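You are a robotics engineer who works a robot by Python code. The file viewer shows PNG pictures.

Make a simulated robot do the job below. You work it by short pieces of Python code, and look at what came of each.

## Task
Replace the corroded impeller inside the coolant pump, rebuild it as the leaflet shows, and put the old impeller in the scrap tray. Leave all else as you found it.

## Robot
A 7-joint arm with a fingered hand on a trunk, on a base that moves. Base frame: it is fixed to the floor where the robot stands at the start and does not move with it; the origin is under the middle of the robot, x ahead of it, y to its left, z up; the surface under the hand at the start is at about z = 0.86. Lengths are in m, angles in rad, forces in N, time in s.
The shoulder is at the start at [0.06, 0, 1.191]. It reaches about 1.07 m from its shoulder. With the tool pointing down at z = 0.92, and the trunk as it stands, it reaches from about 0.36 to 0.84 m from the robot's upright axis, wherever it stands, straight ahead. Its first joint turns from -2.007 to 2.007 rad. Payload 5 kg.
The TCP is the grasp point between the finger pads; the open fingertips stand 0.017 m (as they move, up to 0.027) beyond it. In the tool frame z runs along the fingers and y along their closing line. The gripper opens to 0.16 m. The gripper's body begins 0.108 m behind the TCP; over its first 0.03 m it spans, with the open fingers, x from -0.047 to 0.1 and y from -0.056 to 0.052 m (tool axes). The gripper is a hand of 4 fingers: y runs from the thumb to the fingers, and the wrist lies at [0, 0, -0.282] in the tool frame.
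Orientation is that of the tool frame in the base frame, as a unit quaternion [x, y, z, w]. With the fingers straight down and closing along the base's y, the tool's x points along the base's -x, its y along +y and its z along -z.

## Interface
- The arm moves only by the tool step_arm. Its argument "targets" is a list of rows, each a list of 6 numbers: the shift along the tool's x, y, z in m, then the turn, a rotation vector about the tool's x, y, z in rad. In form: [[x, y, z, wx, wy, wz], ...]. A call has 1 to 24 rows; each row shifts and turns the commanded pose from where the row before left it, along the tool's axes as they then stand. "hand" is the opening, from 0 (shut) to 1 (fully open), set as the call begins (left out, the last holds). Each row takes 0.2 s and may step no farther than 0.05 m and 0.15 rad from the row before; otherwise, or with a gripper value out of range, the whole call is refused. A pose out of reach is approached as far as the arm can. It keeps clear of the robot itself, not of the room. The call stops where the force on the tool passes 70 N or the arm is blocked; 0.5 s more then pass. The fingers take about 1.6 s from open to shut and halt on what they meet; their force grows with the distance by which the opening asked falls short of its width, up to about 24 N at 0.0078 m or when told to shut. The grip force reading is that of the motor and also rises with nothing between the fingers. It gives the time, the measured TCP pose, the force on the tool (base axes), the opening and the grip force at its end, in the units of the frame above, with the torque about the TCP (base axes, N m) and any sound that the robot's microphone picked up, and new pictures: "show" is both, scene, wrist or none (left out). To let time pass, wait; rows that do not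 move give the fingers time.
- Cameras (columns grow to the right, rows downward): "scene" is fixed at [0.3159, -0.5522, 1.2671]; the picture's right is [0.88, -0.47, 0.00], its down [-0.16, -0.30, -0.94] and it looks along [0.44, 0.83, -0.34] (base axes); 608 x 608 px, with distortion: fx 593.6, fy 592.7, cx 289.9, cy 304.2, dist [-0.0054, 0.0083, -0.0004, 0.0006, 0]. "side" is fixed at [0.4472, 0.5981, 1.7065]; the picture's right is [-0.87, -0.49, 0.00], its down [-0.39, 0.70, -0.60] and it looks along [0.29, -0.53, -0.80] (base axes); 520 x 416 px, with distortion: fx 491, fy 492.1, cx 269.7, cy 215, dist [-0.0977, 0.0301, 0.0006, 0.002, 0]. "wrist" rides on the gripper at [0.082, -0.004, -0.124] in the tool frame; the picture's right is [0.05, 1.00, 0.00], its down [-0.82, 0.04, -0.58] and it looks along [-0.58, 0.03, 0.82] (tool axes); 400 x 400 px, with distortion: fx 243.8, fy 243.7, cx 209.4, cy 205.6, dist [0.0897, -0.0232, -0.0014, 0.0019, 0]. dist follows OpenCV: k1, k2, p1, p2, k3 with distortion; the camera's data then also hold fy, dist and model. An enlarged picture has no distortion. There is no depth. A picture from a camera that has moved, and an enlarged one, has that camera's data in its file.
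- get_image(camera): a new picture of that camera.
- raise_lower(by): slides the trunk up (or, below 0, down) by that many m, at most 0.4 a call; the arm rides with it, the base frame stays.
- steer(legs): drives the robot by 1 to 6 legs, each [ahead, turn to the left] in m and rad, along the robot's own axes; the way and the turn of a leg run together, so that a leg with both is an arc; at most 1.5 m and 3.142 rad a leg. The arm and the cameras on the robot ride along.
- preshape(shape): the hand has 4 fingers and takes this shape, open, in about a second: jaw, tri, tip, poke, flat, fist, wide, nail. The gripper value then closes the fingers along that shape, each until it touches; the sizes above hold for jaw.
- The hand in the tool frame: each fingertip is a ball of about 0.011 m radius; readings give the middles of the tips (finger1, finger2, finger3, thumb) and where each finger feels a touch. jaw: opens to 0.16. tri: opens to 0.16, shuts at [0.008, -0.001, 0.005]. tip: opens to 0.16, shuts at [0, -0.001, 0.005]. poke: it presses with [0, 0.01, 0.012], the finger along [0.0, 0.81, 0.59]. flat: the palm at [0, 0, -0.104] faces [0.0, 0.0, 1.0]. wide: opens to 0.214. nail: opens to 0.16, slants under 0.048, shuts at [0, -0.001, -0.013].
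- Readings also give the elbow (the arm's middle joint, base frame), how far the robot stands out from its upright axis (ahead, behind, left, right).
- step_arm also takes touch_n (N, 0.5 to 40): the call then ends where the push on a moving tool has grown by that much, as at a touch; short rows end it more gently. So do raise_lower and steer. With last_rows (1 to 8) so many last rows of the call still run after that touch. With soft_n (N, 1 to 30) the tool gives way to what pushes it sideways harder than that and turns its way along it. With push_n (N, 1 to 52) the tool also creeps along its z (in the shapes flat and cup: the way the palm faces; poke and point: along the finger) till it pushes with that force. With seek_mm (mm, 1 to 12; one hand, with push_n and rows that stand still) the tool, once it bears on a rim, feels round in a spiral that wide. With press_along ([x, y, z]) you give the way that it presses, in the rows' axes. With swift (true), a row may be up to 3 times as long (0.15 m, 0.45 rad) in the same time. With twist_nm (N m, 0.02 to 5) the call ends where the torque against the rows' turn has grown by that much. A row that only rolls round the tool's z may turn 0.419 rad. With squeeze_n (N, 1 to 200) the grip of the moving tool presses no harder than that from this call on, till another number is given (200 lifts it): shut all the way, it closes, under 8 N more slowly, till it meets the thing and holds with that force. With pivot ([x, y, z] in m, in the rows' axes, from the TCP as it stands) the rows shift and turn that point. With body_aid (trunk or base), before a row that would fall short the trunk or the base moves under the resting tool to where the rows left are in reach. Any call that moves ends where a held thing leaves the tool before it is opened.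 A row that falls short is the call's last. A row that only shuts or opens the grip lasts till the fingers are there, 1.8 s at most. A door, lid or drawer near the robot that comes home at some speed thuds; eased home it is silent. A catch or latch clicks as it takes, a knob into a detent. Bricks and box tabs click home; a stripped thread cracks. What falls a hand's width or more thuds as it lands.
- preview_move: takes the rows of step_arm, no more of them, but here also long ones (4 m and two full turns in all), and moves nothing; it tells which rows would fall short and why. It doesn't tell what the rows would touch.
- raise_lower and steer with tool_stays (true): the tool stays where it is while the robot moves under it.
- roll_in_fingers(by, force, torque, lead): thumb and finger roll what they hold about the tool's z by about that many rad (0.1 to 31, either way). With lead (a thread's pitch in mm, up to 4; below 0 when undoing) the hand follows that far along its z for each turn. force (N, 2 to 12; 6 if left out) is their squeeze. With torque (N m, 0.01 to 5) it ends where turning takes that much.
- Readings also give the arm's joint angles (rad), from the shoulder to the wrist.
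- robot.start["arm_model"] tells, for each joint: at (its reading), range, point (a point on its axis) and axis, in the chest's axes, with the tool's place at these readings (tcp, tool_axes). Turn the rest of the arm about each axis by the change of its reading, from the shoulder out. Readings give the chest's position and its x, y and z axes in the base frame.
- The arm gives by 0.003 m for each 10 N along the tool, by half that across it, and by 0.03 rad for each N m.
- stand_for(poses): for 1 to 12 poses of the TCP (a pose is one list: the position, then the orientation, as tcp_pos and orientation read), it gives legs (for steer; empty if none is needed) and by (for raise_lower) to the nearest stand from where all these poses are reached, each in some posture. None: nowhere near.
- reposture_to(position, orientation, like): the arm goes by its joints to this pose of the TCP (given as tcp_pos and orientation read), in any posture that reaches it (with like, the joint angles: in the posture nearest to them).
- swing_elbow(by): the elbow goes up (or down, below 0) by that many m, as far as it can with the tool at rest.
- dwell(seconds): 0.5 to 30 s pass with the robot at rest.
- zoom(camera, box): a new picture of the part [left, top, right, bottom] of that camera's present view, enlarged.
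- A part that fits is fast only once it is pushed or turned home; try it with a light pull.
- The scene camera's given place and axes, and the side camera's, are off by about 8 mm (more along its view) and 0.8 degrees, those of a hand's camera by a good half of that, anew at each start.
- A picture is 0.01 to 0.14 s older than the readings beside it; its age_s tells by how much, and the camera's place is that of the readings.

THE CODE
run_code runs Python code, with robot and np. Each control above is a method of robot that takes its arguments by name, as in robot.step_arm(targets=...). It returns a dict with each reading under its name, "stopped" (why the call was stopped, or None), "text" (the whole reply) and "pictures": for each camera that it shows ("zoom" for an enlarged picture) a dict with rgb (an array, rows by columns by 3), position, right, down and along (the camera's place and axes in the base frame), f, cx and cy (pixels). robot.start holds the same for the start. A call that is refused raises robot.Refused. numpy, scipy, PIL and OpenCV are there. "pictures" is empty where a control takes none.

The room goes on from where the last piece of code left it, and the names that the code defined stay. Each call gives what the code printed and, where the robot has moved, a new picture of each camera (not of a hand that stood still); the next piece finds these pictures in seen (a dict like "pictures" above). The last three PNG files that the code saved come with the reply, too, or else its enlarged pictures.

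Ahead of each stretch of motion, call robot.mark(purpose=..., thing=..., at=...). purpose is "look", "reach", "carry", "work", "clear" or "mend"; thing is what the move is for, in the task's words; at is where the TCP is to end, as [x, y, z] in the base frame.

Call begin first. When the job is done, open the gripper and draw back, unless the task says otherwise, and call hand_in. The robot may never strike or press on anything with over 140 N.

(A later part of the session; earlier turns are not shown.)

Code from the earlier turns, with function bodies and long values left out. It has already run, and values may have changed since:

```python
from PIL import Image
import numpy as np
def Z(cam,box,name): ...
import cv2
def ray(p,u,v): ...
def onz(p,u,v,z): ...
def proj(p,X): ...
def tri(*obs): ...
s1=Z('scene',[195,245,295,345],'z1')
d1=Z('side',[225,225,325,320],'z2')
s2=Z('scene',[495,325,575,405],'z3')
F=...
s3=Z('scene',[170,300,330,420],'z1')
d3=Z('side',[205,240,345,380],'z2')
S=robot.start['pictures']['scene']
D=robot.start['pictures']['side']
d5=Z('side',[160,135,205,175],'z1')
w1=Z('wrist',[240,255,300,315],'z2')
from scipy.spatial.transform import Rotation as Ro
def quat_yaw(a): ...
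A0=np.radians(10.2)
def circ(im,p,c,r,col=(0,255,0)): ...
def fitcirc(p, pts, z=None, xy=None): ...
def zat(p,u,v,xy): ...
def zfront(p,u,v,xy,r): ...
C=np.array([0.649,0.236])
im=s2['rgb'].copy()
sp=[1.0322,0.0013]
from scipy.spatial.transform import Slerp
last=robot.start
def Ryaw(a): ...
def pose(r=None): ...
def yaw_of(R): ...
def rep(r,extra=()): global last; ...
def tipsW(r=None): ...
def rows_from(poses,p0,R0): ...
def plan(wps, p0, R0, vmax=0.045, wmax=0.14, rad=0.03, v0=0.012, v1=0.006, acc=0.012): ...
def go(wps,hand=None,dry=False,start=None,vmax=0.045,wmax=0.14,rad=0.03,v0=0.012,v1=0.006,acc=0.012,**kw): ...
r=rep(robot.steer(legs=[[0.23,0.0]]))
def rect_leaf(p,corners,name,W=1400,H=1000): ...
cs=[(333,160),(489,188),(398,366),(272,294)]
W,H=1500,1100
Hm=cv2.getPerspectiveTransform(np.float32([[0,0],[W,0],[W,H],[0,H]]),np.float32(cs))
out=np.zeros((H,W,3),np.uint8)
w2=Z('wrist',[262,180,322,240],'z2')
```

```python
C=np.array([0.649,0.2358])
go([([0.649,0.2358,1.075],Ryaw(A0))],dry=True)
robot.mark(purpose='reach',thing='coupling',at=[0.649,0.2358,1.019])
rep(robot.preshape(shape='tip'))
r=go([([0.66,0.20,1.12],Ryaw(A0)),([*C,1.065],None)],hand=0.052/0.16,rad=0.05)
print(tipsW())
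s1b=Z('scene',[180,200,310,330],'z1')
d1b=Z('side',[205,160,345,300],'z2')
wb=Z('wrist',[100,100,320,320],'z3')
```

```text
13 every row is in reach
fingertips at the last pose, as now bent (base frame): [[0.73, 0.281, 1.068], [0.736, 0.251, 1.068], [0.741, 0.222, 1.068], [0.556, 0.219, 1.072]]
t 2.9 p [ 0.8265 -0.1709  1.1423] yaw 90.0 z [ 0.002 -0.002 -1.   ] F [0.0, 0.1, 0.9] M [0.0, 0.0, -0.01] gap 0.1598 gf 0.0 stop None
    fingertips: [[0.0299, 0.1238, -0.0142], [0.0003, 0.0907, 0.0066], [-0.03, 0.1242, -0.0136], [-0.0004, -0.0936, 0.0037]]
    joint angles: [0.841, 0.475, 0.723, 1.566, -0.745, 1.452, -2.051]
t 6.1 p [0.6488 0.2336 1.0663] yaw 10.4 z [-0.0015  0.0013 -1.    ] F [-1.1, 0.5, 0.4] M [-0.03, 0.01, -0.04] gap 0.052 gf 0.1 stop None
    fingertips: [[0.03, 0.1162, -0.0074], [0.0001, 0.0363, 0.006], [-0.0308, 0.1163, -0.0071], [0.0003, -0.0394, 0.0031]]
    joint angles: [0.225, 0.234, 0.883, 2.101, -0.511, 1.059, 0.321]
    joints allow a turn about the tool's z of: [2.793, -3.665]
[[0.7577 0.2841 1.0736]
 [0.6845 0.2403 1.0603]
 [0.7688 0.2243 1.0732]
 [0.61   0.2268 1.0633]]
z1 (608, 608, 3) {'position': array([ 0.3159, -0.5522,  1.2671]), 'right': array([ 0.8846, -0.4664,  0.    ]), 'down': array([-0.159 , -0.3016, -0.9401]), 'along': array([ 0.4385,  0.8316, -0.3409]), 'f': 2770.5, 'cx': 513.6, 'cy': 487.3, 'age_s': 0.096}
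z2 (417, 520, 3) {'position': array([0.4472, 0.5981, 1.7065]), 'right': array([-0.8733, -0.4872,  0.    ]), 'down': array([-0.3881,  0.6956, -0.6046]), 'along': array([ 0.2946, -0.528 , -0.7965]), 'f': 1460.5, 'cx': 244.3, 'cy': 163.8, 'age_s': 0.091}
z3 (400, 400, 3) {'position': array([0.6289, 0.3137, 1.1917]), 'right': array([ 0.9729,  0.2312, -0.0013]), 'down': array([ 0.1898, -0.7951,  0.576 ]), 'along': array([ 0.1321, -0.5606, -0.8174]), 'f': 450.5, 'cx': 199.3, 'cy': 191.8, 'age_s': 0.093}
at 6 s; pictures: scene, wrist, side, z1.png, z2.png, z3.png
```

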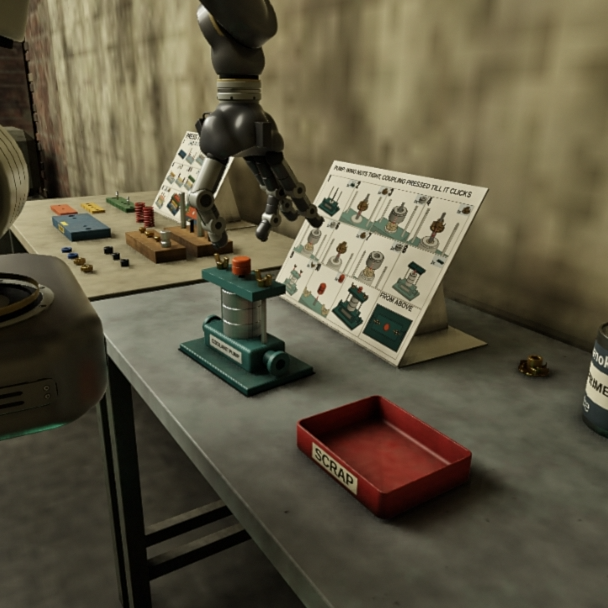

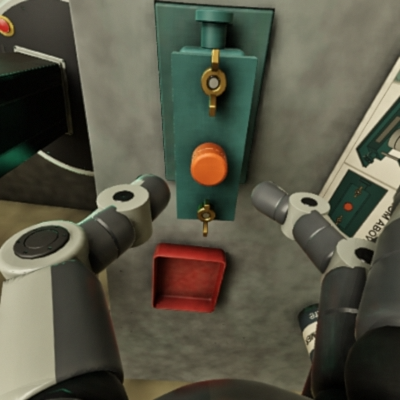

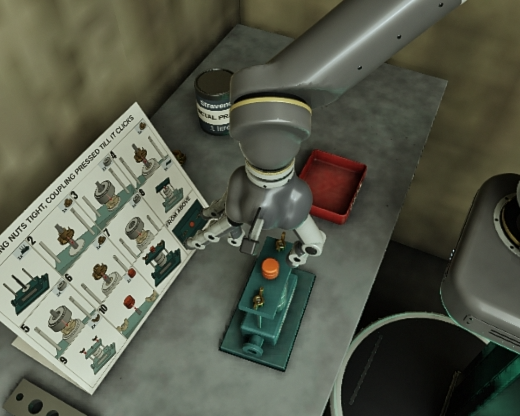

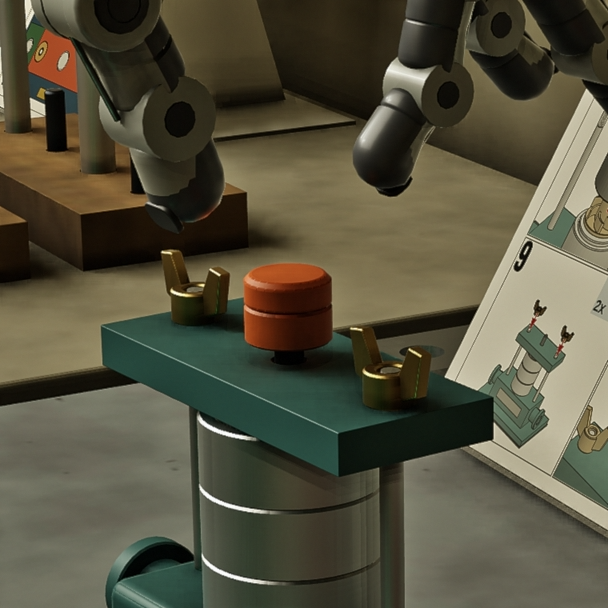

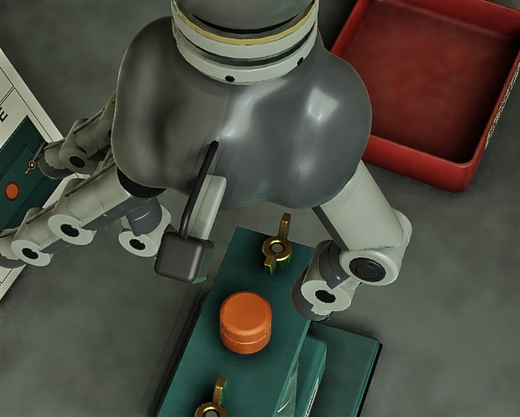

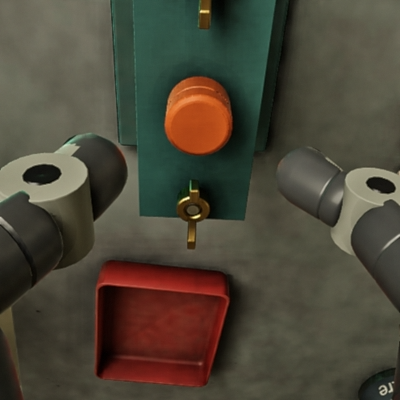

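```python
def ball(im,p,t,r=0.011,col=(255,0,0)):
    t=np.array(t);d=t-p['position'];n=np.linalg.norm(d);d/=n
    a=np.cross(d,[0,0,1.]);a/=np.linalg.norm(a);b=np.cross(d,a)
    P=np.array([proj(p,t+r*(np.cos(q)*a+np.sin(q)*b)) for q in np.linspace(0,2*np.pi,40)])
    cv2.polylines(im,[np.round(P*16).astype(np.int32)],True,col,1,cv2.LINE_AA,4)
def up(p,k=2):
    q=dict(p);q['rgb']=cv2.resize(p['rgb'],None,fx=k,fy=k,interpolation=cv2.INTER_CUBIC)
    q['f']=p['f']*k;q['cx']=(p['cx']+0.5)*k-0.5;q['cy']=(p['cy']+0.5)*k-0.5
    if 'fy' in p: q['fy']=p['fy']*k
    return q
def zoom(cam,box): return robot.zoom(camera=cam,box=[int(b) for b in box])['pictures']['zoom']
def save(im,n,g=1.0): Image.fromarray(np.clip(im.astype(float)*g,0,255).astype(np.uint8)).save(n+'.png')
sa=zoom('scene',[195,205,295,305]);wa=up(zoom('wrist',[120,40,300,240]));wc=up(zoom('wrist',[130,130,290,250]))
for nm,p in (('z1',sa),('z2',wa),('z3',wc)):
    im=p['rgb'].copy()
    for t in tipsW(): ball(im,p,t)
    circ(im,p,[*C,1.0285],0.014)
    for xy in ((0.6587,0.1807),(0.6387,0.2919)): circ(im,p,[*xy,1.012],0.0075)
    save(im,nm,1.2)
```

```text
at 6 s; pictures: z1.png, z2.png, z3.png
```

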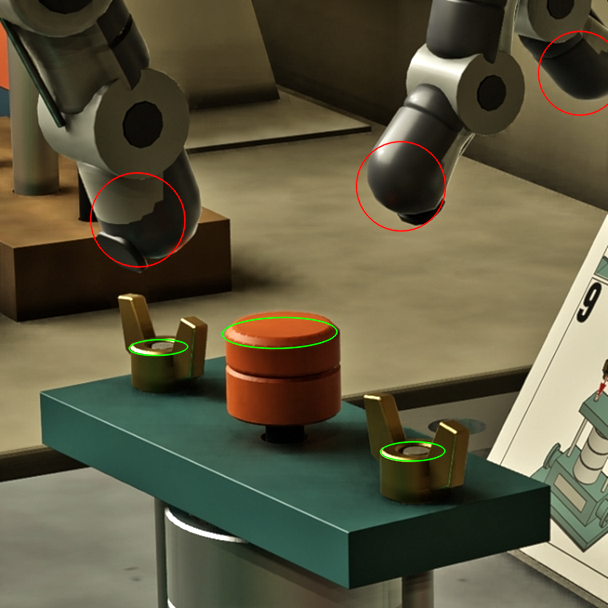

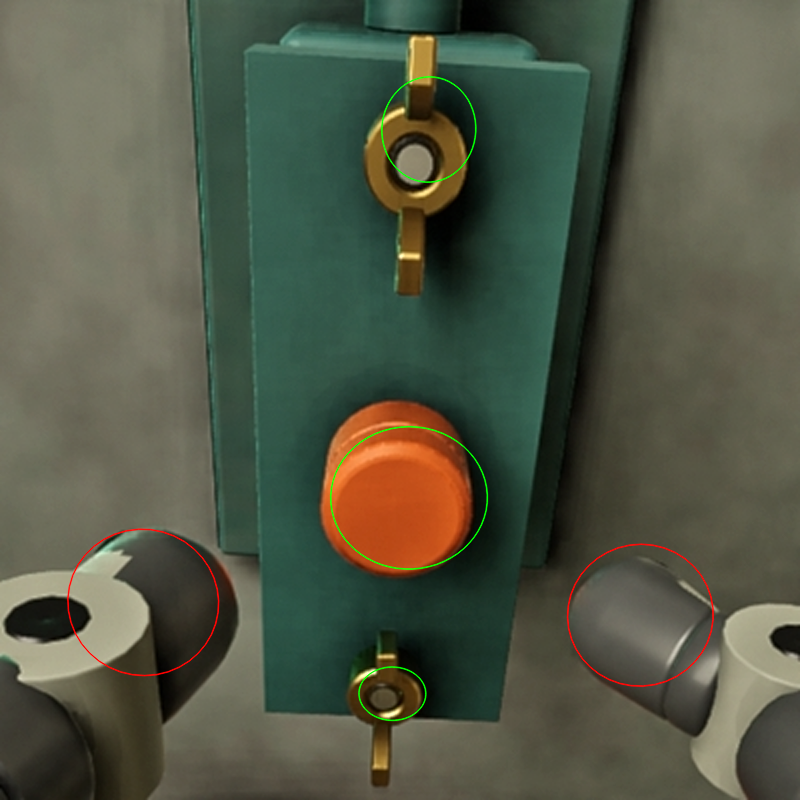

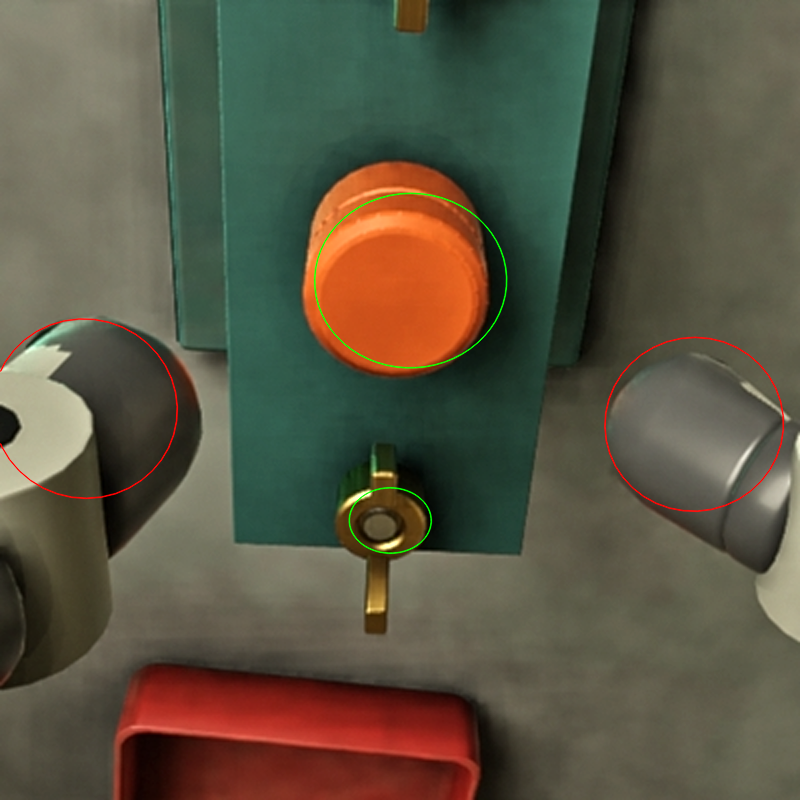

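```python
from scipy.optimize import least_squares
CAMW=np.array([0.082,-0.004,-0.124])
def camcorr(p,kind,x):
    # x: dict kind->(dpos(3), rotvec(3)) in the camera's own axes
    B=np.c_[p['right'],p['down'],p['along']];d=x[kind]
    B2=B@Ro.from_rotvec(d[3:]).as_matrix()
    q=dict(p);q['position']=np.array(p['position'])+B@d[:3];q['right'],q['down'],q['along']=B2.T
    return q
OBS=[]
def ob(name,kind,p,uv,sig=1.5): OBS.append((name,kind,{k:v for k,v in p.items() if k!='rgb'},np.array(uv,float),sig))
for k,nm in (('c_near','cn'),('c_right','cr'),('c_left','cl'),('coup','coup'),('nutA','A'),('nutB','B'),('wA1','wA1'),('wA2','wA2'),('wB1','wB1'),('wB2','wB2')):
    a,b=F[k];ob(nm,'scene',s1,a,2.0);ob(nm,'side',d1,b,1.5)
ob('cf','side',d1,(101,354))
for nm,uv in dict(cn=(264,712),cr=(500,721),cl=(244,52),cf=(590,71),coup=(397,507),A=(384,696),B=(415,163),wA1=(387,667),wA2=(380,774),wB1=(423,48),wB2=(408,276)).items(): ob(nm,'wrist',wa,uv,2.5 if nm[0]!='w' else 4)
ob('sp','scene',s2,(307,248),2);ob('sp','side',d5,(190,189),3);ob('sp','wrist',w1,(203,219),2.5);ob('sp','wrist',w2,(207,228),2.5)
ob('m1','scene',s3,(298,446));ob('m1','side',d3,(382,104));ob('m2','scene',s3,(29,262));ob('m2','side',d3,(289,392))
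ob('spot','scene',s2,(527,238),3);ob('spot','wrist',w1,(190,307),2.5)
FIX={}   # name -> (xyz, sigma xyz)
def bundle(show=True):
    global CAL,PTS
    names=sorted({o[0] for o in OBS});X0=[]
    for n in names:
        oo=[(o[2],*o[3]) for o in OBS if o[0]==n]
        X0.append(FIX[n][0] if n in FIX else tri(*oo)[0])
    kinds=['scene','side','wrist']
    sg={'scene':[.005,.005,.008,.009,.009,.009],'side':[.005,.005,.008,.009,.009,.009],'wrist':[.003,.003,.004,.005,.005,.005]}
    def un(v): return {k:v[6*i:6*i+6] for i,k in enumerate(kinds)},{n:v[18+3*i:21+3*i] for i,n in enumerate(names)}
    def res(v):
        c,P=un(v);r=[]
        for n,k,p,uv,s in OBS: r+=list((proj(camcorr(p,k,c),P[n])-uv)/s)
        for k in kinds: r+=list(c[k]/sg[k])
        for n,(x,s) in FIX.items():
            if n in P: r+=list((P[n]-x)/s)
        for a,b in (('cn','cr'),('cn','cl'),('cn','cf'),('A','B'),('m1','m2')): r.append((P[a][2]-P[b][2])/0.0003)
        r.append((P['m1'][2]-P['spot'][2])/0.0007)
        return np.array(r)
    s=least_squares(res,np.r_[np.zeros(18),np.concatenate(X0)],x_scale=0.001,loss='soft_l1')
    CAL,PTS=un(s.x);cov=np.linalg.inv(s.jac.T@s.jac);sd=np.sqrt(np.diag(cov))
    if show:
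        print('cost',s.cost,len(s.fun))
        for k in kinds: print(k,CAL[k])
        for i,n in enumerate(names): print(n,PTS[n],sd[18+3*i:21+3*i],[ (o[1][:2],np.round(proj(camcorr(o[2],o[1],CAL),PTS[n])-o[3],1).tolist()) for o in OBS if o[0]==n][:6])
# fingertip of finger2 (centre of its round end) as a weak anchor
FIX['f2a']=(tipsW()[1],np.array([.0012,.0012,.0015]))
ob('f2a','scene',sa,(405,176),3);ob('f2a','wrist',wc,(683,428),4)
bundle()
```

```text
cost 11.863415160908607 115
scene [-0.0008  0.0025  0.0033  0.0009 -0.0008 -0.0082]
side [-0.0002 -0.0005  0.0082 -0.0001  0.0029 -0.001 ]
wrist [ 0.0001 -0.0006 -0.004  -0.0006 -0.0025  0.0014]
A [0.6568 0.1787 1.0108] [0.0013 0.0012 0.0016] [('sc', [0.2, -0.5]), ('si', [0.2, 0.5]), ('wr', [0.1, 0.7])]
B [0.6371 0.2888 1.0108] [0.0014 0.0012 0.0016] [('sc', [2.0, 0.1]), ('si', [0.3, 0.3]), ('wr', [-0.7, -0.6])]
cf [0.6627 0.3076 0.9999] [0.0013 0.0013 0.0016] [('si', [-0.4, -2.7]), ('wr', [-1.0, -1.4])]
cl [0.6062 0.297  0.9999] [0.0015 0.0013 0.0016] [('sc', [-0.5, -0.2]), ('si', [0.9, -1.5]), ('wr', [1.1, -1.2])]
cn [0.631  0.1597 1.    ] [0.0014 0.0013 0.0016] [('sc', [-0.4, 0.5]), ('si', [0.6, -0.7]), ('wr', [1.7, -1.4])]
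coup [0.6471 0.2338 1.0281] [0.0013 0.0013 0.0016] [('sc', [-0.5, 0.0]), ('si', [-0.3, 3.5]), ('wr', [0.6, 5.5])]
cr [0.688  0.1702 1.    ] [0.0012 0.0012 0.0016] [('sc', [0.5, 0.1]), ('si', [0.4, 0.0]), ('wr', [0.0, -1.0])]
f2a [0.6838 0.2403 1.0604] [0.0011 0.001  0.0014] [('sc', [1.5, -0.3]), ('wr', [-0.2, -0.6])]
m1 [0.6056 0.1215 0.8619] [0.0017 0.0017 0.0019] [('sc', [-0.3, 0.2]), ('si', [-0.4, -0.3])]
m2 [0.5681 0.3227 0.862 ] [0.0018 0.0017 0.0019] [('sc', [0.3, 0.1]), ('si', [0.2, 0.4])]
sp [1.0268 0.0009 0.8845] [0.0016 0.0018 0.0023] [('sc', [0.2, -0.0]), ('si', [0.0, 0.3]), ('wr', [-0.2, 0.4]), ('wr', [0.3, -0.4])]
spot [1.1157 0.0167 0.8618] [0.0033 0.0026 0.002 ] [('sc', [-0.7, -0.6]), ('wr', [-1.3, 0.5])]
wA1 [0.6539 0.1937 1.0204] [0.0013 0.0012 0.0016] [('sc', [-0.1, 0.1]), ('si', [-0.4, -0.0]), ('wr', [-1.2, 0.5])]
wA2 [0.6597 0.1636 1.021 ] [0.0013 0.0013 0.0016] [('sc', [-0.5, 0.3]), ('si', [-0.2, 0.1]), ('wr', [1.1, 2.7])]
wB1 [0.6344 0.3042 1.0202] [0.0014 0.0013 0.0016] [('sc', [-0.8, -0.3]), ('si', [-1.4, 1.0]), ('wr', [-1.1, 9.9])]
wB2 [0.6396 0.2735 1.0207] [0.0013 0.0012 0.0016] [('sc', [0.3, 0.0]), ('si', [0.2, -0.3]), ('wr', [-0.2, -1.6])]
at 6 s; pictures: none, as the robot has not moved
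```

```python
C=np.array([0.647,0.2338]);A0=np.radians(10.15)
U=np.array([np.cos(A0),np.sin(A0),0]);V=np.array([-np.sin(A0),np.cos(A0),0])
def P3(xy,z): return np.array([xy[0],xy[1],z])
def Zc(cam,box):
    p=zoom(cam,box);return camcorr(p,cam,CAL),p
def around(cam,X,w):
    base=robot.get_image(camera=cam)['pictures'][cam] if cam=='wrist' else {'scene':S,'side':D}[cam]
    u,v=proj(camcorr(base,cam,CAL),X);Hh,Ww=base['rgb'].shape[:2]
    h=w*Hh/Ww
    u=np.clip(u,w/2,Ww-w/2);v=np.clip(v,h/2,Hh-h/2)
    return zoom(cam,[round(u-w/2),round(v-h/2),round(u+w/2),round(v+h/2)])
def cc(p,cam): return camcorr(p,cam,CAL)
r=go([(P3(C,1.024)+0.001*U,Ryaw(A0))])
print(tipsW())
a=around('scene',P3(C,1.02),100);b=up(around('wrist',P3(C,1.02),150))
for nm,p in (('z1',cc(a,'scene')),('z2',cc(b,'wrist'))):
    im=p['rgb'].copy()
    for t in tipsW(): ball(im,p,t)
    circ(im,p,[*C,1.027],0.014)
    save(im,nm,1.2)
```

```text
t 7.1 p [0.6487 0.2352 1.0227] yaw 10.0 z [-0.0031  0.0026 -1.    ] F [-0.4, 0.2, -0.5] M [-0.01, 0.01, 0.01] gap 0.052 gf 0.0 stop None
    fingertips: [[0.0295, 0.1208, -0.0112], [0.0001, 0.0363, 0.006], [-0.0301, 0.1212, -0.0125], [0.0003, -0.0394, 0.0031]]
    joint angles: [0.159, 0.323, 0.827, 2.138, -0.574, 0.946, 0.449]
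    joints allow a turn about the tool's z of: [2.793, -3.84]
[[0.7626 0.2852 1.0337]
 [0.6844 0.2416 1.0166]
 [0.7733 0.2265 1.0348]
 [0.6098 0.2287 1.0197]]
at 7 s; pictures: scene, wrist, side, z1.png, z2.png
```

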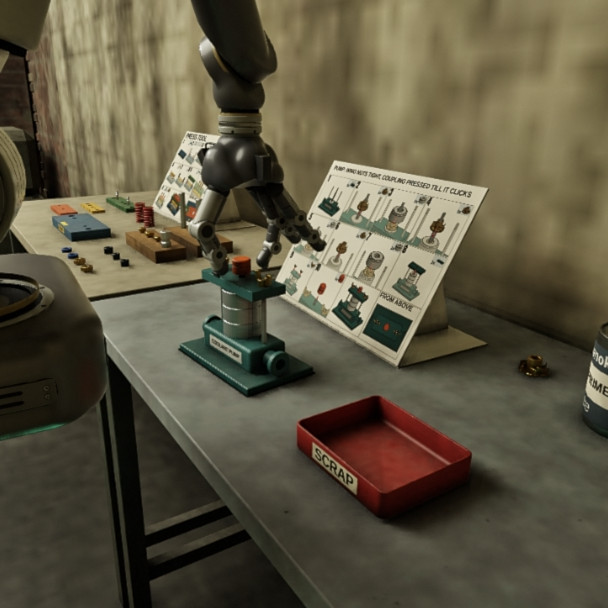

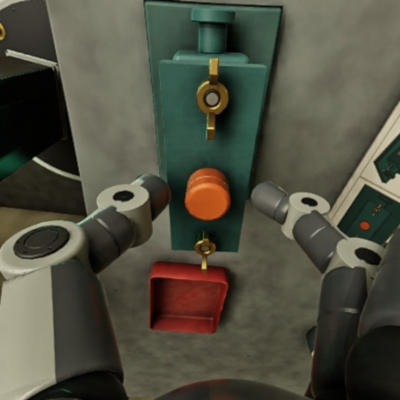

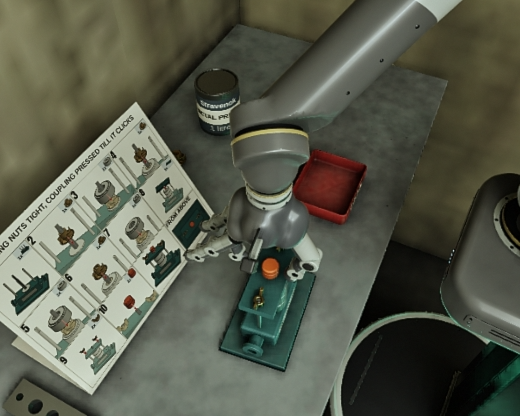

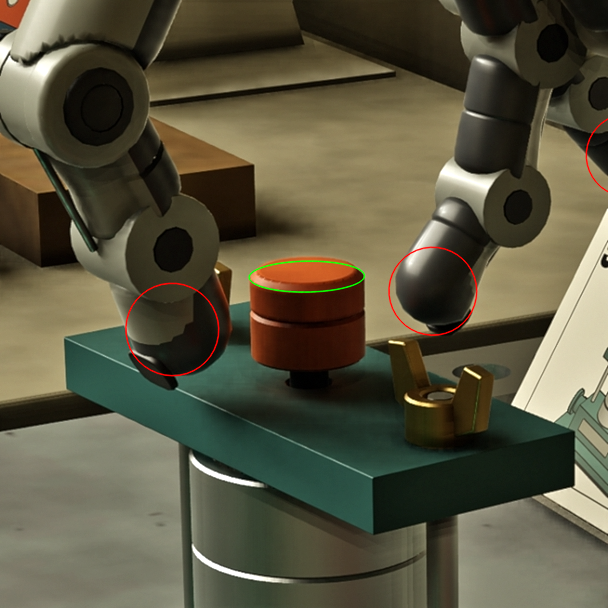

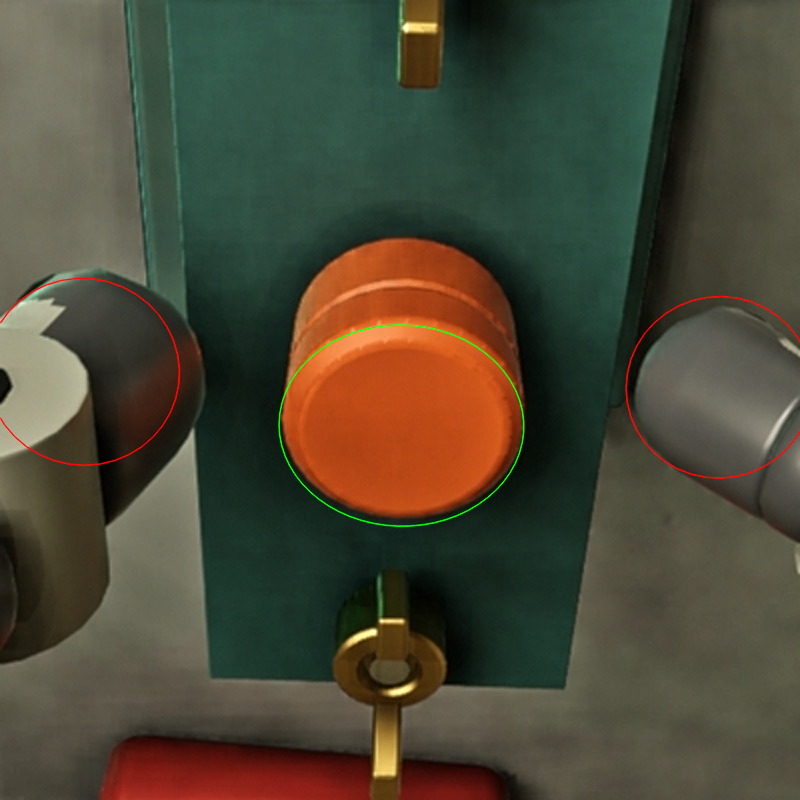

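```python
def grip(h,**kw): return rep(robot.step_arm(targets=[[0,0,0,0,0,0]],hand=float(h),**kw))
r=grip(0)
print(tipsW());G_coup=(pose(),tipsW())
robot.mark(purpose='work',thing='coupling',at=[0.648,0.235,1.05])
r=rep(robot.step_arm(targets=[[0,0,-0.004,0,0,0]]*5,touch_n=32))
a=around('scene',P3(C,1.02),110);save(a['rgb'],'z1',1.2)
```

```text
t 9.2 p [0.6486 0.2361 1.0227] yaw 10.1 z [-0.0031  0.0026 -1.    ] F [-1.8, 0.7, 0.0] M [0.0, -0.01, 0.01] gap 0.0237 gf 24.4 stop None
    mean force: [-0.63, 0.27, 0.07]
    fingertips: [[0.03, 0.1083, -0.0019], [-0.0006, 0.0205, 0.006], [-0.03, 0.1084, -0.0017], [-0.0006, -0.0245, 0.0042]]
    touch: [-, [-0.0008, 0.0127, 0.0066], -, [-0.0009, -0.0158, 0.0041]]
    joint angles: [0.159, 0.321, 0.829, 2.14, -0.574, 0.942, 0.449]
    joints allow a turn about the tool's z of: [2.793, -3.84]
[[0.75   0.2846 1.0244]
 [0.6689 0.2391 1.0166]
 [0.7606 0.2255 1.024 ]
 [0.6246 0.2312 1.0186]]
t 10.6 p [0.6479 0.2374 1.0426] yaw 10.1 z [-0.0002  0.0028 -1.    ] F [-0.1, 0.8, 0.6] M [0.02, -0.03, -0.02] gap 0.0233 gf 24.0 stop None
    fingertips: [[0.0304, 0.0948, 0.0038], [-0.0006, 0.0205, 0.006], [-0.0298, 0.0948, 0.0037], [-0.0006, -0.0245, 0.0042]]
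    touch: [-, [-0.0006, 0.0135, 0.0052], -, [-0.0008, -0.0154, 0.0037]]
    joint angles: [0.18, 0.283, 0.848, 2.122, -0.545, 0.991, 0.398]
    joints allow a turn about the tool's z of: [2.793, -3.84]
    heard: pop
at 11 s; pictures: scene, wrist, side, z1.png
```

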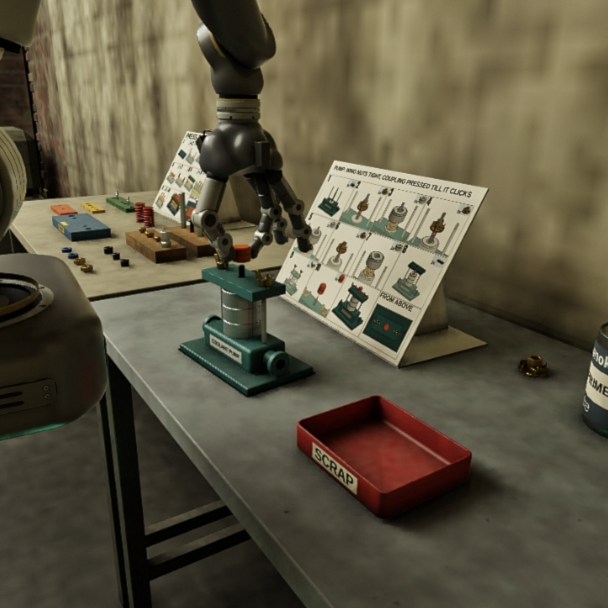

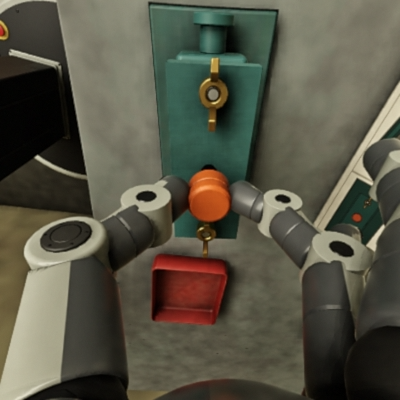

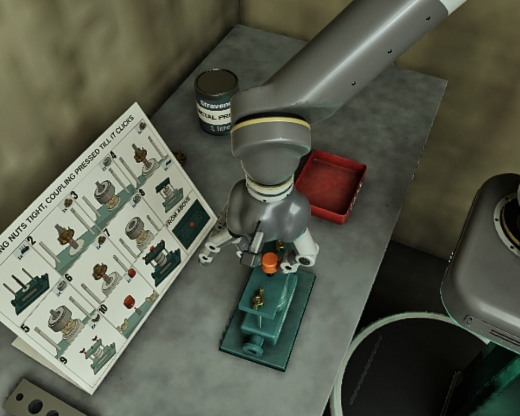

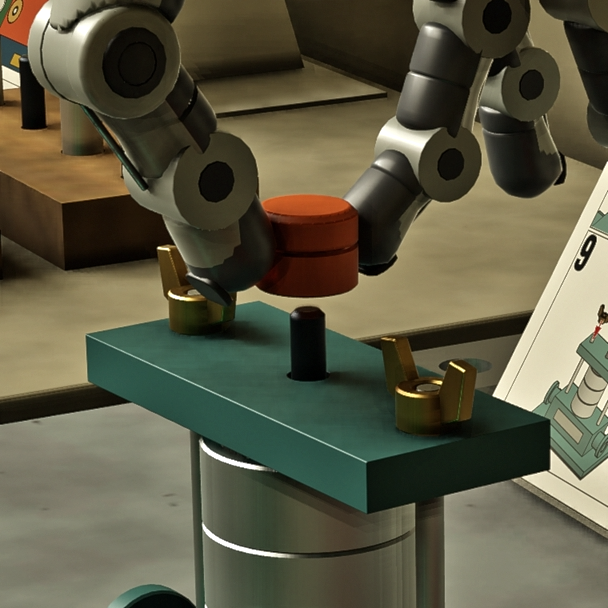

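```python
PK={}
PK['coup']=np.array([0.54,0.53])
robot.mark(purpose='carry',thing='coupling',at=[0.54,0.53,0.878])
p,_=pose()
r=go([([p[0],p[1],1.07],None),([0.56,0.45,1.05],Ryaw(A0)),(P3(PK['coup'],0.96),None),(P3(PK['coup'],0.888),None)],rad=0.04)
def down(d,step=0.003,touch=3,**kw):
    n=int(np.ceil(d/step));p,R=pose()
    v=R.inv().apply([0,0,-d/n])
    return rep(robot.step_arm(targets=[[*map(float,v),0,0,0]]*n,touch_n=touch,**kw))
r=down(0.016,0.002,2.5)
print(tipsW())
a=around('scene',P3(PK['coup'],0.88),100);save(a['rgb'],'z1',1.2)
```

```text
t 13.6 p [0.5399 0.5325 0.8892] yaw 10.1 z [-0.0028 -0.0002 -1.    ] F [-0.1, -0.5, -0.9] M [-0.03, -0.02, 0.0] gap 0.0232 gf 23.9 stop None
    fingertips: [[0.0304, 0.0948, 0.0038], [-0.0006, 0.0205, 0.006], [-0.0298, 0.0948, 0.0037], [0.0007, -0.0243, 0.0045]]
    touch: [-, [-0.0011, 0.013, 0.0044], -, [-0.001, -0.0151, 0.0034]]
    joint angles: [-0.667, 0.895, 0.653, 1.646, -0.948, 0.984, 1.175]
    joints allow a turn about the tool's z of: [3.142, -4.189]
t 15.5 p [0.5413 0.5307 0.8784] yaw 10.1 z [-0.0031  0.0026 -1.    ] F [-0.2, 0.1, 1.5] M [-0.04, 0.04, 0.0] gap 0.0235 gf 24.4 stop stopped in row 7: the force on the tool changed by as much as was asked; the commanded pose now lies on the row's line, as far along as the tool got
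    fingertips: [[0.0304, 0.0948, 0.0038], [-0.0006, 0.0205, 0.006], [-0.0298, 0.0948, 0.0037], [0.0007, -0.0243, 0.0045]]
    touch: [-, [-0.0016, 0.0125, 0.0051], -, [-0.0016, -0.0146, 0.0046]]
    joint angles: [-0.667, 0.908, 0.642, 1.649, -0.949, 0.963, 1.183]
    joints allow a turn about the tool's z of: [3.142, -4.189]
    stopped in row 7: the force on the tool changed by as much as was asked; the commanded pose now lies on the row's line, as far along as the tool got
[[0.6293 0.5772 0.8744]
 [0.5616 0.5337 0.8723]
 [0.6398 0.5179 0.8744]
 [0.5172 0.5272 0.874 ]]
at 15 s; pictures: scene, wrist, side, z1.png
```

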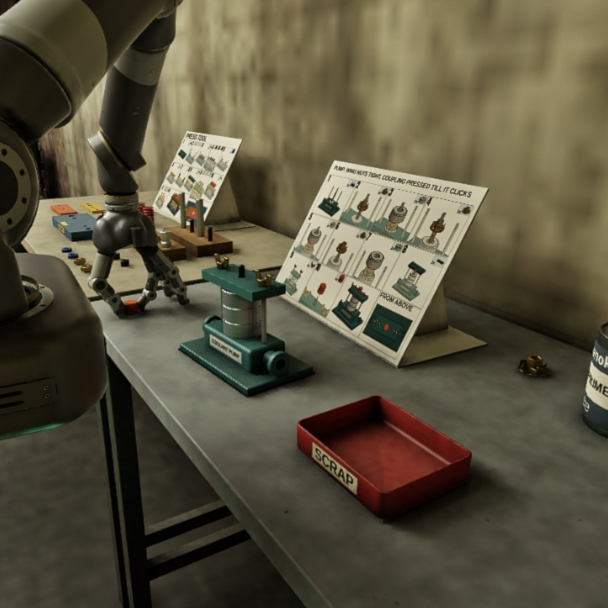

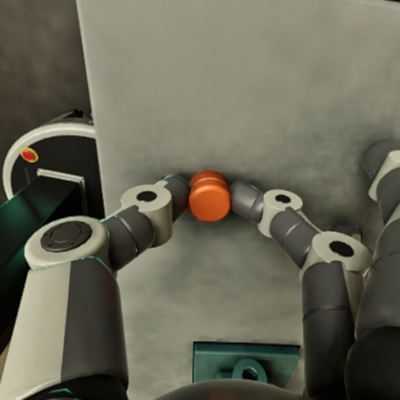

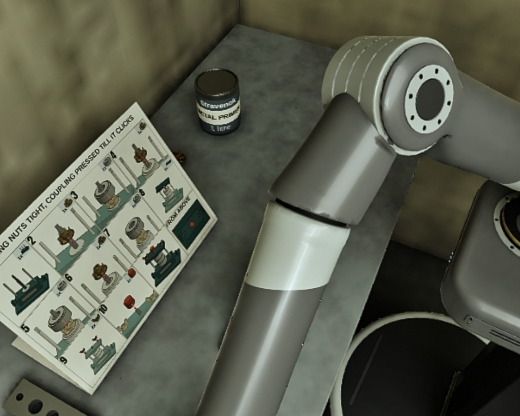

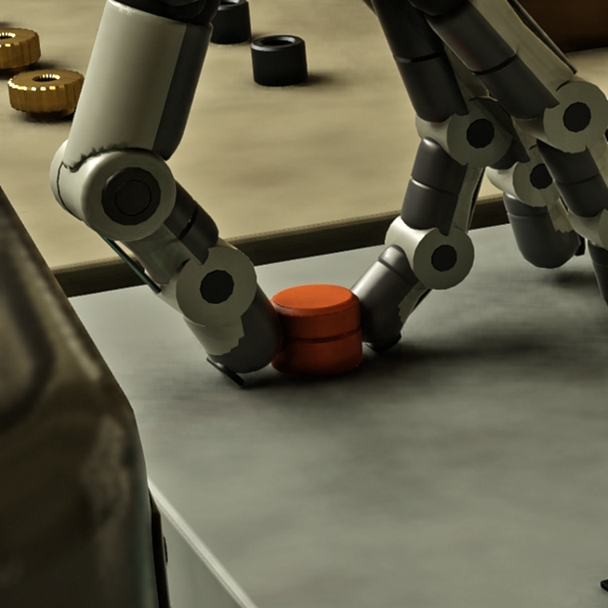

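```python
AM=robot.start['arm_model']
def FK(r):
    q=np.array(r['joint angles'])-np.array(AM['at']);T=np.eye(4)
    for i in range(7):
        ax=np.array(AM['axis'][i]);ax=ax/np.linalg.norm(ax);pt=np.array(AM['point'][i]);Rm=Ro.from_rotvec(ax*q[i]).as_matrix()
        M=np.eye(4);M[:3,:3]=Rm;M[:3,3]=pt-Rm@pt;T=T@M
    p=T[:3,:3]@np.array(AM['tcp'])+T[:3,3];Rt=T[:3,:3]@np.array(AM['tool_axes']).T
    Cx=np.array(r['chest axes']).T
    return Cx@p+np.array(r['chest position']),Cx@Rt
LOG=[]
_rep0=rep
def rep(r,extra=()):
    global last
    last=r;LOG.append({k:v for k,v in r.items() if k!='pictures'})
    p,R=pose(r);f,Rf=FK(r)
    print('t',r['clock'],'p',p,'fk-p',np.round((f-p)*1000,1),'yaw %.1f'%np.degrees(yaw_of(R)),'z',R.as_matrix()[:2,2],'F',r['ft_force'],'M',r['moment'],'gap',r['finger_gap'],'gf',r['finger_force'])
    skip=('clock','tcp_pos','orientation','ft_force','moment','finger_gap','finger_force','shape','elbow','trunk','robot x','stands out','chest')
    for l in r['text'].split('\n'):
        if not l.startswith(skip): print('   ',l)
    return r
PK['coup_pose']=pose();PK['coup']=tipsW()[[1,3]].mean(0)[:2];print(PK)
NB=PTS['B'][:2].copy();NA=PTS['A'][:2].copy()
robot.mark(purpose='clear',thing='coupling',at=[0.545,0.52,1.0])
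grip(0.045/0.16)
p,_=pose()
go([([p[0],p[1],0.96],None),([0.60,0.38,1.07],None)],rad=0.04,v1=0.015)
robot.mark(purpose='reach',thing='wing nut',at=[*map(float,NB),1.018])
rep(robot.preshape(shape='jaw'))
go([(P3(NB,1.07)+0.001*U,Ryaw(A0)),(P3(NB,1.045)+0.001*U,None)],hand=0.034/0.16,vmax=0.02)
a=around('scene',P3(NB,1.03),100);b=up(around('wrist',P3(NB,1.02),170))
for nm,p in (('z1',cc(a,'scene')),('z2',cc(b,'wrist'))):
    im=p['rgb'].copy()
    for t in tipsW(): ball(im,p,t)
    circ(im,p,[*NB,1.0108],0.008);circ(im,p,[*C,1.017],0.005)
    save(im,nm,1.2)
```

```text
{'coup': array([0.5394, 0.5304]), 'coup_pose': (array([0.5413, 0.5307, 0.8784]), Rotation.from_matrix(array([[-0.1748,  0.9846, -0.0031],
                            [ 0.9846,  0.1748,  0.0026],
                            [ 0.0031, -0.0026, -1.    ]])))}
t 17.0 p [0.5407 0.5293 0.8781] fk-p [0.6 1.2 0.8] yaw 10.1 z [-0.0031  0.0026] F [0.0, 0.7, -0.4] M [-0.03, 0.0, 0.01] gap 0.0452 gf 12.3
    mean force: [0.15, 0.11, 0.79]
    fingertips: [[0.0299, 0.1233, -0.0134], [-0.0004, 0.027, 0.0035], [-0.0302, 0.1223, -0.0126], [0.0001, -0.0356, 0.0028]]
    joint angles: [-0.667, 0.906, 0.642, 1.653, -0.951, 0.96, 1.185]
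    joints allow a turn about the tool's z of: [3.142, -4.189]
t 19.1 p [0.6008 0.3817 1.0707] fk-p [1.1 1.  0.6] yaw 10.1 z [-0.0028 -0.0002] F [0.1, -0.3, -0.1] M [-0.03, 0.02, 0.02] gap 0.045 gf 0.1
    fingertips: [[0.03, 0.1237, -0.0158], [-0.0004, 0.0336, 0.0055], [-0.0306, 0.1254, -0.0147], [-0.0004, -0.0346, 0.0036]]
    joint angles: [-0.185, 0.408, 0.846, 1.899, -0.681, 1.166, 0.7]
    joints allow a turn about the tool's z of: [2.443, -4.014]
t 20.0 p [0.6008 0.3819 1.0706] fk-p [ 0.6  1.  -0.3] yaw 10.0 z [-0.0026 -0.0031] F [-0.5, 0.5, 0.5] M [0.02, 0.03, 0.0] gap 0.1588 gf 0.0
    fingertips: [[0.0302, 0.091, 0.0064], [0.0001, 0.087, 0.0066], [-0.0301, 0.0919, 0.0057], [-0.0001, -0.0891, 0.0054]]
    joint angles: [-0.188, 0.412, 0.845, 1.897, -0.684, 1.169, 0.702]
t 21.9 p [0.6368 0.2882 1.0483] fk-p [ 0.6  0.4 -1.7] yaw 10.0 z [-0.0026 -0.0031] F [-0.2, -0.7, -0.4] M [-0.04, -0.05, 0.05] gap 0.0515 gf 0.1
    fingertips: [[0.0296, 0.0293, 0.006], [0.0001, 0.03, 0.0074], [-0.0294, 0.0313, 0.0069], [0.0007, -0.0458, 0.0046]]
    joint angles: [0.042, 0.339, 0.84, 2.051, -0.602, 1.04, 0.525]
    joints allow a turn about the tool's z of: [2.618, -3.84]
at 22 s; pictures: scene, wrist, side, z1.png, z2.png
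```

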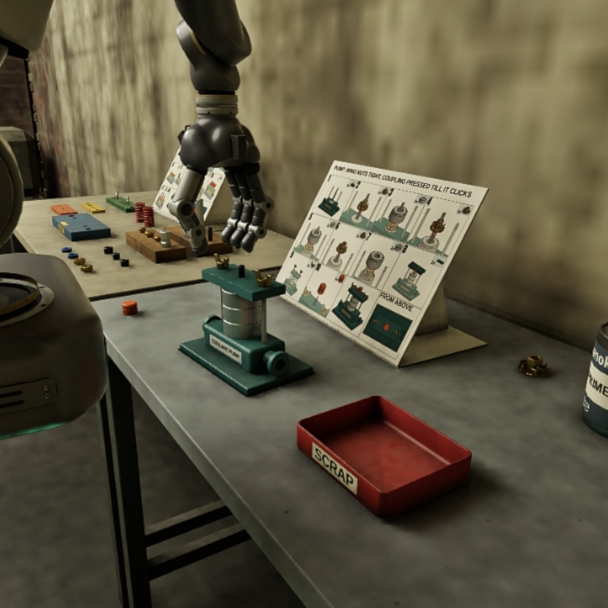

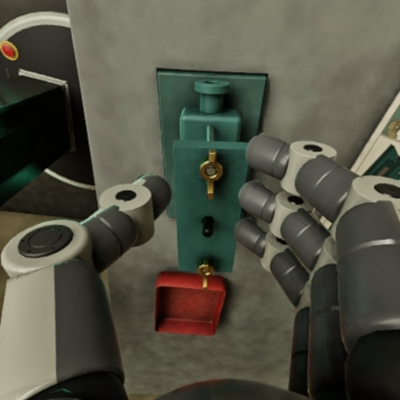

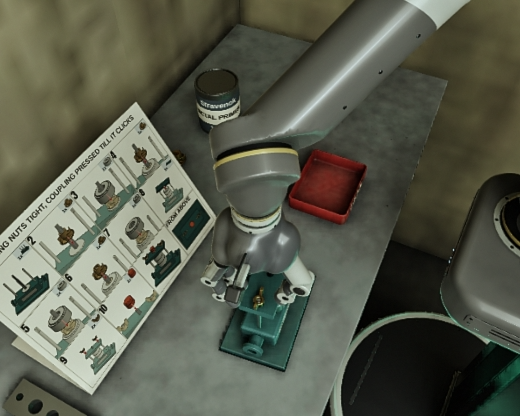

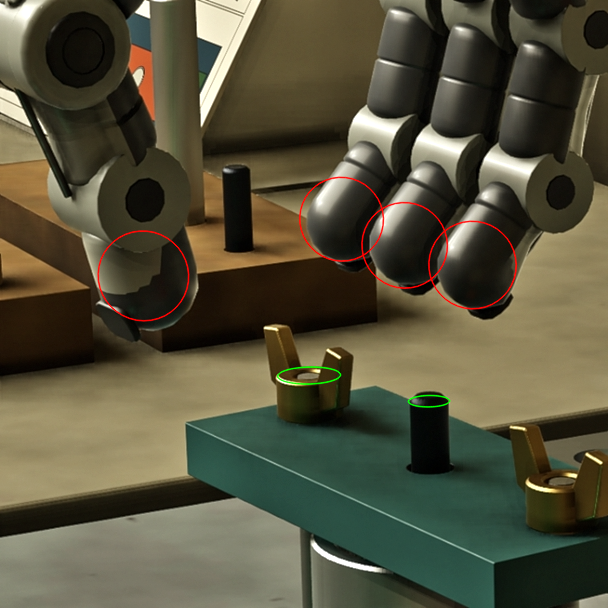

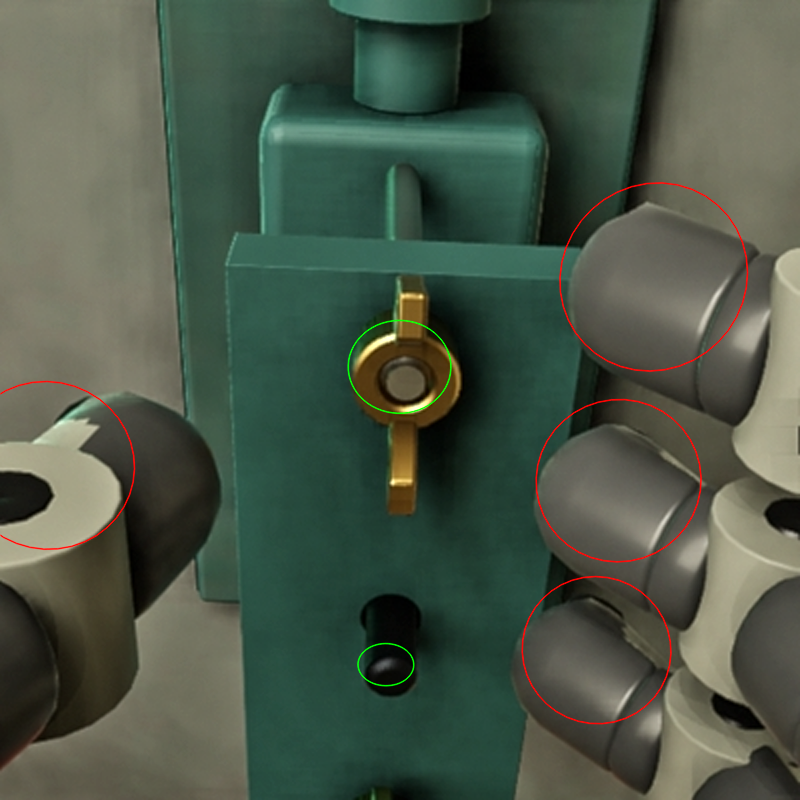

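```python
r=robot.get_image(camera='wrist');print(r.keys());print(r['text'])
for k,v in seen.items(): print(k,v['position'],v['along'],v.get('age_s'))
```

```text
dict_keys(['stopped', 'text', 'taken', 'pictures'])
taken
scene [ 0.3159 -0.5522  1.2671] [ 0.4385  0.8316 -0.3409] 0.115
wrist [0.6193 0.3663 1.1714] [ 0.1302 -0.5645 -0.8151] 0.112
side [0.4472 0.5981 1.7065] [ 0.2946 -0.528  -0.7965] 0.11
at 22 s; pictures: none, as the robot has not moved
```

```python
CMD=list(pose())
def apply_rows(p,R,rows):
    out=[(p,R)]
    for w in rows:
        p=p+R.apply(w[:3]);R=R*Ro.from_rotvec(w[3:]);out.append((p,R))
    return out
def fuse(r,g=0.3):
    pm,Rm=pose(r);Fv=np.array(r['ft_force'])
    if np.linalg.norm(Fv)<3.0 and np.linalg.norm(r['moment'])<0.15:
        CMD[0]=CMD[0]+g*(pm-CMD[0]);CMD[1]=CMD[1]*Ro.from_rotvec(g*(CMD[1].inv()*Rm).as_rotvec())
def step(rows,quiet=False,g=0.3,**kw):
    global last
    rows=[[float(x) for x in w] for w in rows]
    if 'hand' in kw: kw['hand']=float(kw['hand'])
    path=apply_rows(CMD[0],CMD[1],rows)
    r=robot.step_arm(targets=rows,**kw)
    pm,Rm=pose(r)
    if any(k in kw for k in('push_n','soft_n','seek_mm')) or (r['stopped'] and 'last_rows' in kw):
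        CMD[0],CMD[1]=pm,Rm
    elif r['stopped']:
        best=None
        for (a,Ra),(b,Rb) in zip(path[:-1],path[1:]):
            rv=(Ra.inv()*Rb).as_rotvec()
            for f in np.linspace(0,1,41):
                q=a+(b-a)*f;Rq=Ra*Ro.from_rotvec(rv*f);e=np.linalg.norm(q-pm)+0.1*(Rq.inv()*Rm).magnitude()
                if best is None or e<best[0]: best=(e,q,Rq)
        CMD[0],CMD[1]=best[1],best[2]
    else: CMD[0],CMD[1]=path[-1]
    dev=pm-CMD[0]
    if quiet: last=r;LOG.append({k:v for k,v in r.items() if k!='pictures'})
    else: rep(r);print('    meas-cmd mm',np.round(dev*1000,1))
    fuse(r,g)
    return r
def go(wps,hand=None,dry=False,vmax=0.045,wmax=0.14,rad=0.03,v0=0.012,v1=0.006,acc=0.012,**kw):
    p0,R0=CMD
    rows=rows_from(plan(wps,p0,R0,vmax,wmax,rad,v0,v1,acc),p0,R0)
    if dry:
        print(len(rows),robot.preview_move(targets=rows[:24])['text']);return
    if hand is not None: kw['hand']=hand
    while rows:
        k=len(rows) if len(rows)<=24 else min(24,(len(rows)+1)//2)
        r=step(rows[:k],**kw);rows=rows[k:]
        if r['stopped']: break
    return r
def grip(w,**kw): return step([[0]*6],hand=max(0,w)/0.16,**kw)   # w in metres
def down(d,stp=0.003,touch=3,**kw):
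    n=int(np.ceil(d/stp-1e-6));v=CMD[1].inv().apply([0,0,-d/n])
    return step([[*v,0,0,0]]*n,touch_n=touch,**kw)
def views(X,ws=90,ww=150,ov=None,g=1.2):
    a=cc(around('scene',X,ws),'scene');b=cc(up(around('wrist',X,ww)),'wrist')
    for nm,p in (('z1',a),('z2',b)):
        im=p['rgb'].copy()
        if ov: ov(im,p)
        save(im,nm,g)
    return a,b
r=go([(P3(NB,1.0185)+0.001*U,Ryaw(A0))])
r=grip(0.005)
print(tipsW())
a,b=views(P3(NB,1.012))
```

```text
t 23.1 p [0.6378 0.2894 1.0164] fk-p [1.1 0.6 1.7] yaw 10.6 z [0.0026 0.0031] F [0.2, 0.8, 1.8] M [-0.01, -0.07, 0.04] gap 0.0334 gf 0.0
    fingertips: [[0.0302, 0.0264, 0.0055], [0.001, 0.0259, 0.0063], [-0.0301, 0.0261, 0.0061], [0.0002, -0.0286, 0.0043]]
    touch: [-, [-0.0047, 0.0245, 0.0177], [-0.0343, 0.0249, 0.0177], -]
    joint angles: [0.007, 0.389, 0.805, 2.077, -0.635, 0.955, 0.588]
    joints allow a turn about the tool's z of: [2.618, -3.84]
    meas-cmd mm [-0.2  0.5 -2.1]
t 24.2 p [0.6338 0.289  1.0154] fk-p [ 0.1 -1.5  0.8] yaw 10.5 z [-0.0018  0.0041] F [-9.2, -1.7, 1.8] M [0.03, 0.01, -0.03] gap 0.0197 gf 23.8
    mean force: [-4.36, -0.26, 2.7]
    fingertips: [[0.0301, 0.0095, 0.0024], [-0.0004, 0.0189, 0.0049], [-0.0299, 0.0104, 0.0033], [0.0008, -0.0229, 0.0026]]
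    touch: [-, [-0.0003, 0.0138, 0.0108], -, [-0.0002, -0.0243, 0.0183]]
    joint angles: [0.009, 0.389, 0.806, 2.084, -0.63, 0.955, 0.588]
    joints allow a turn about the tool's z of: [2.618, -3.84]
    meas-cmd mm [-4.2 -0.1 -2.5]
[[0.6377 0.3203 1.0131]
 [0.6524 0.2921 1.0105]
 [0.6495 0.2615 1.012 ]
 [0.6111 0.2856 1.0128]]
at 24 s; pictures: scene, wrist, side, z1.png, z2.png
```

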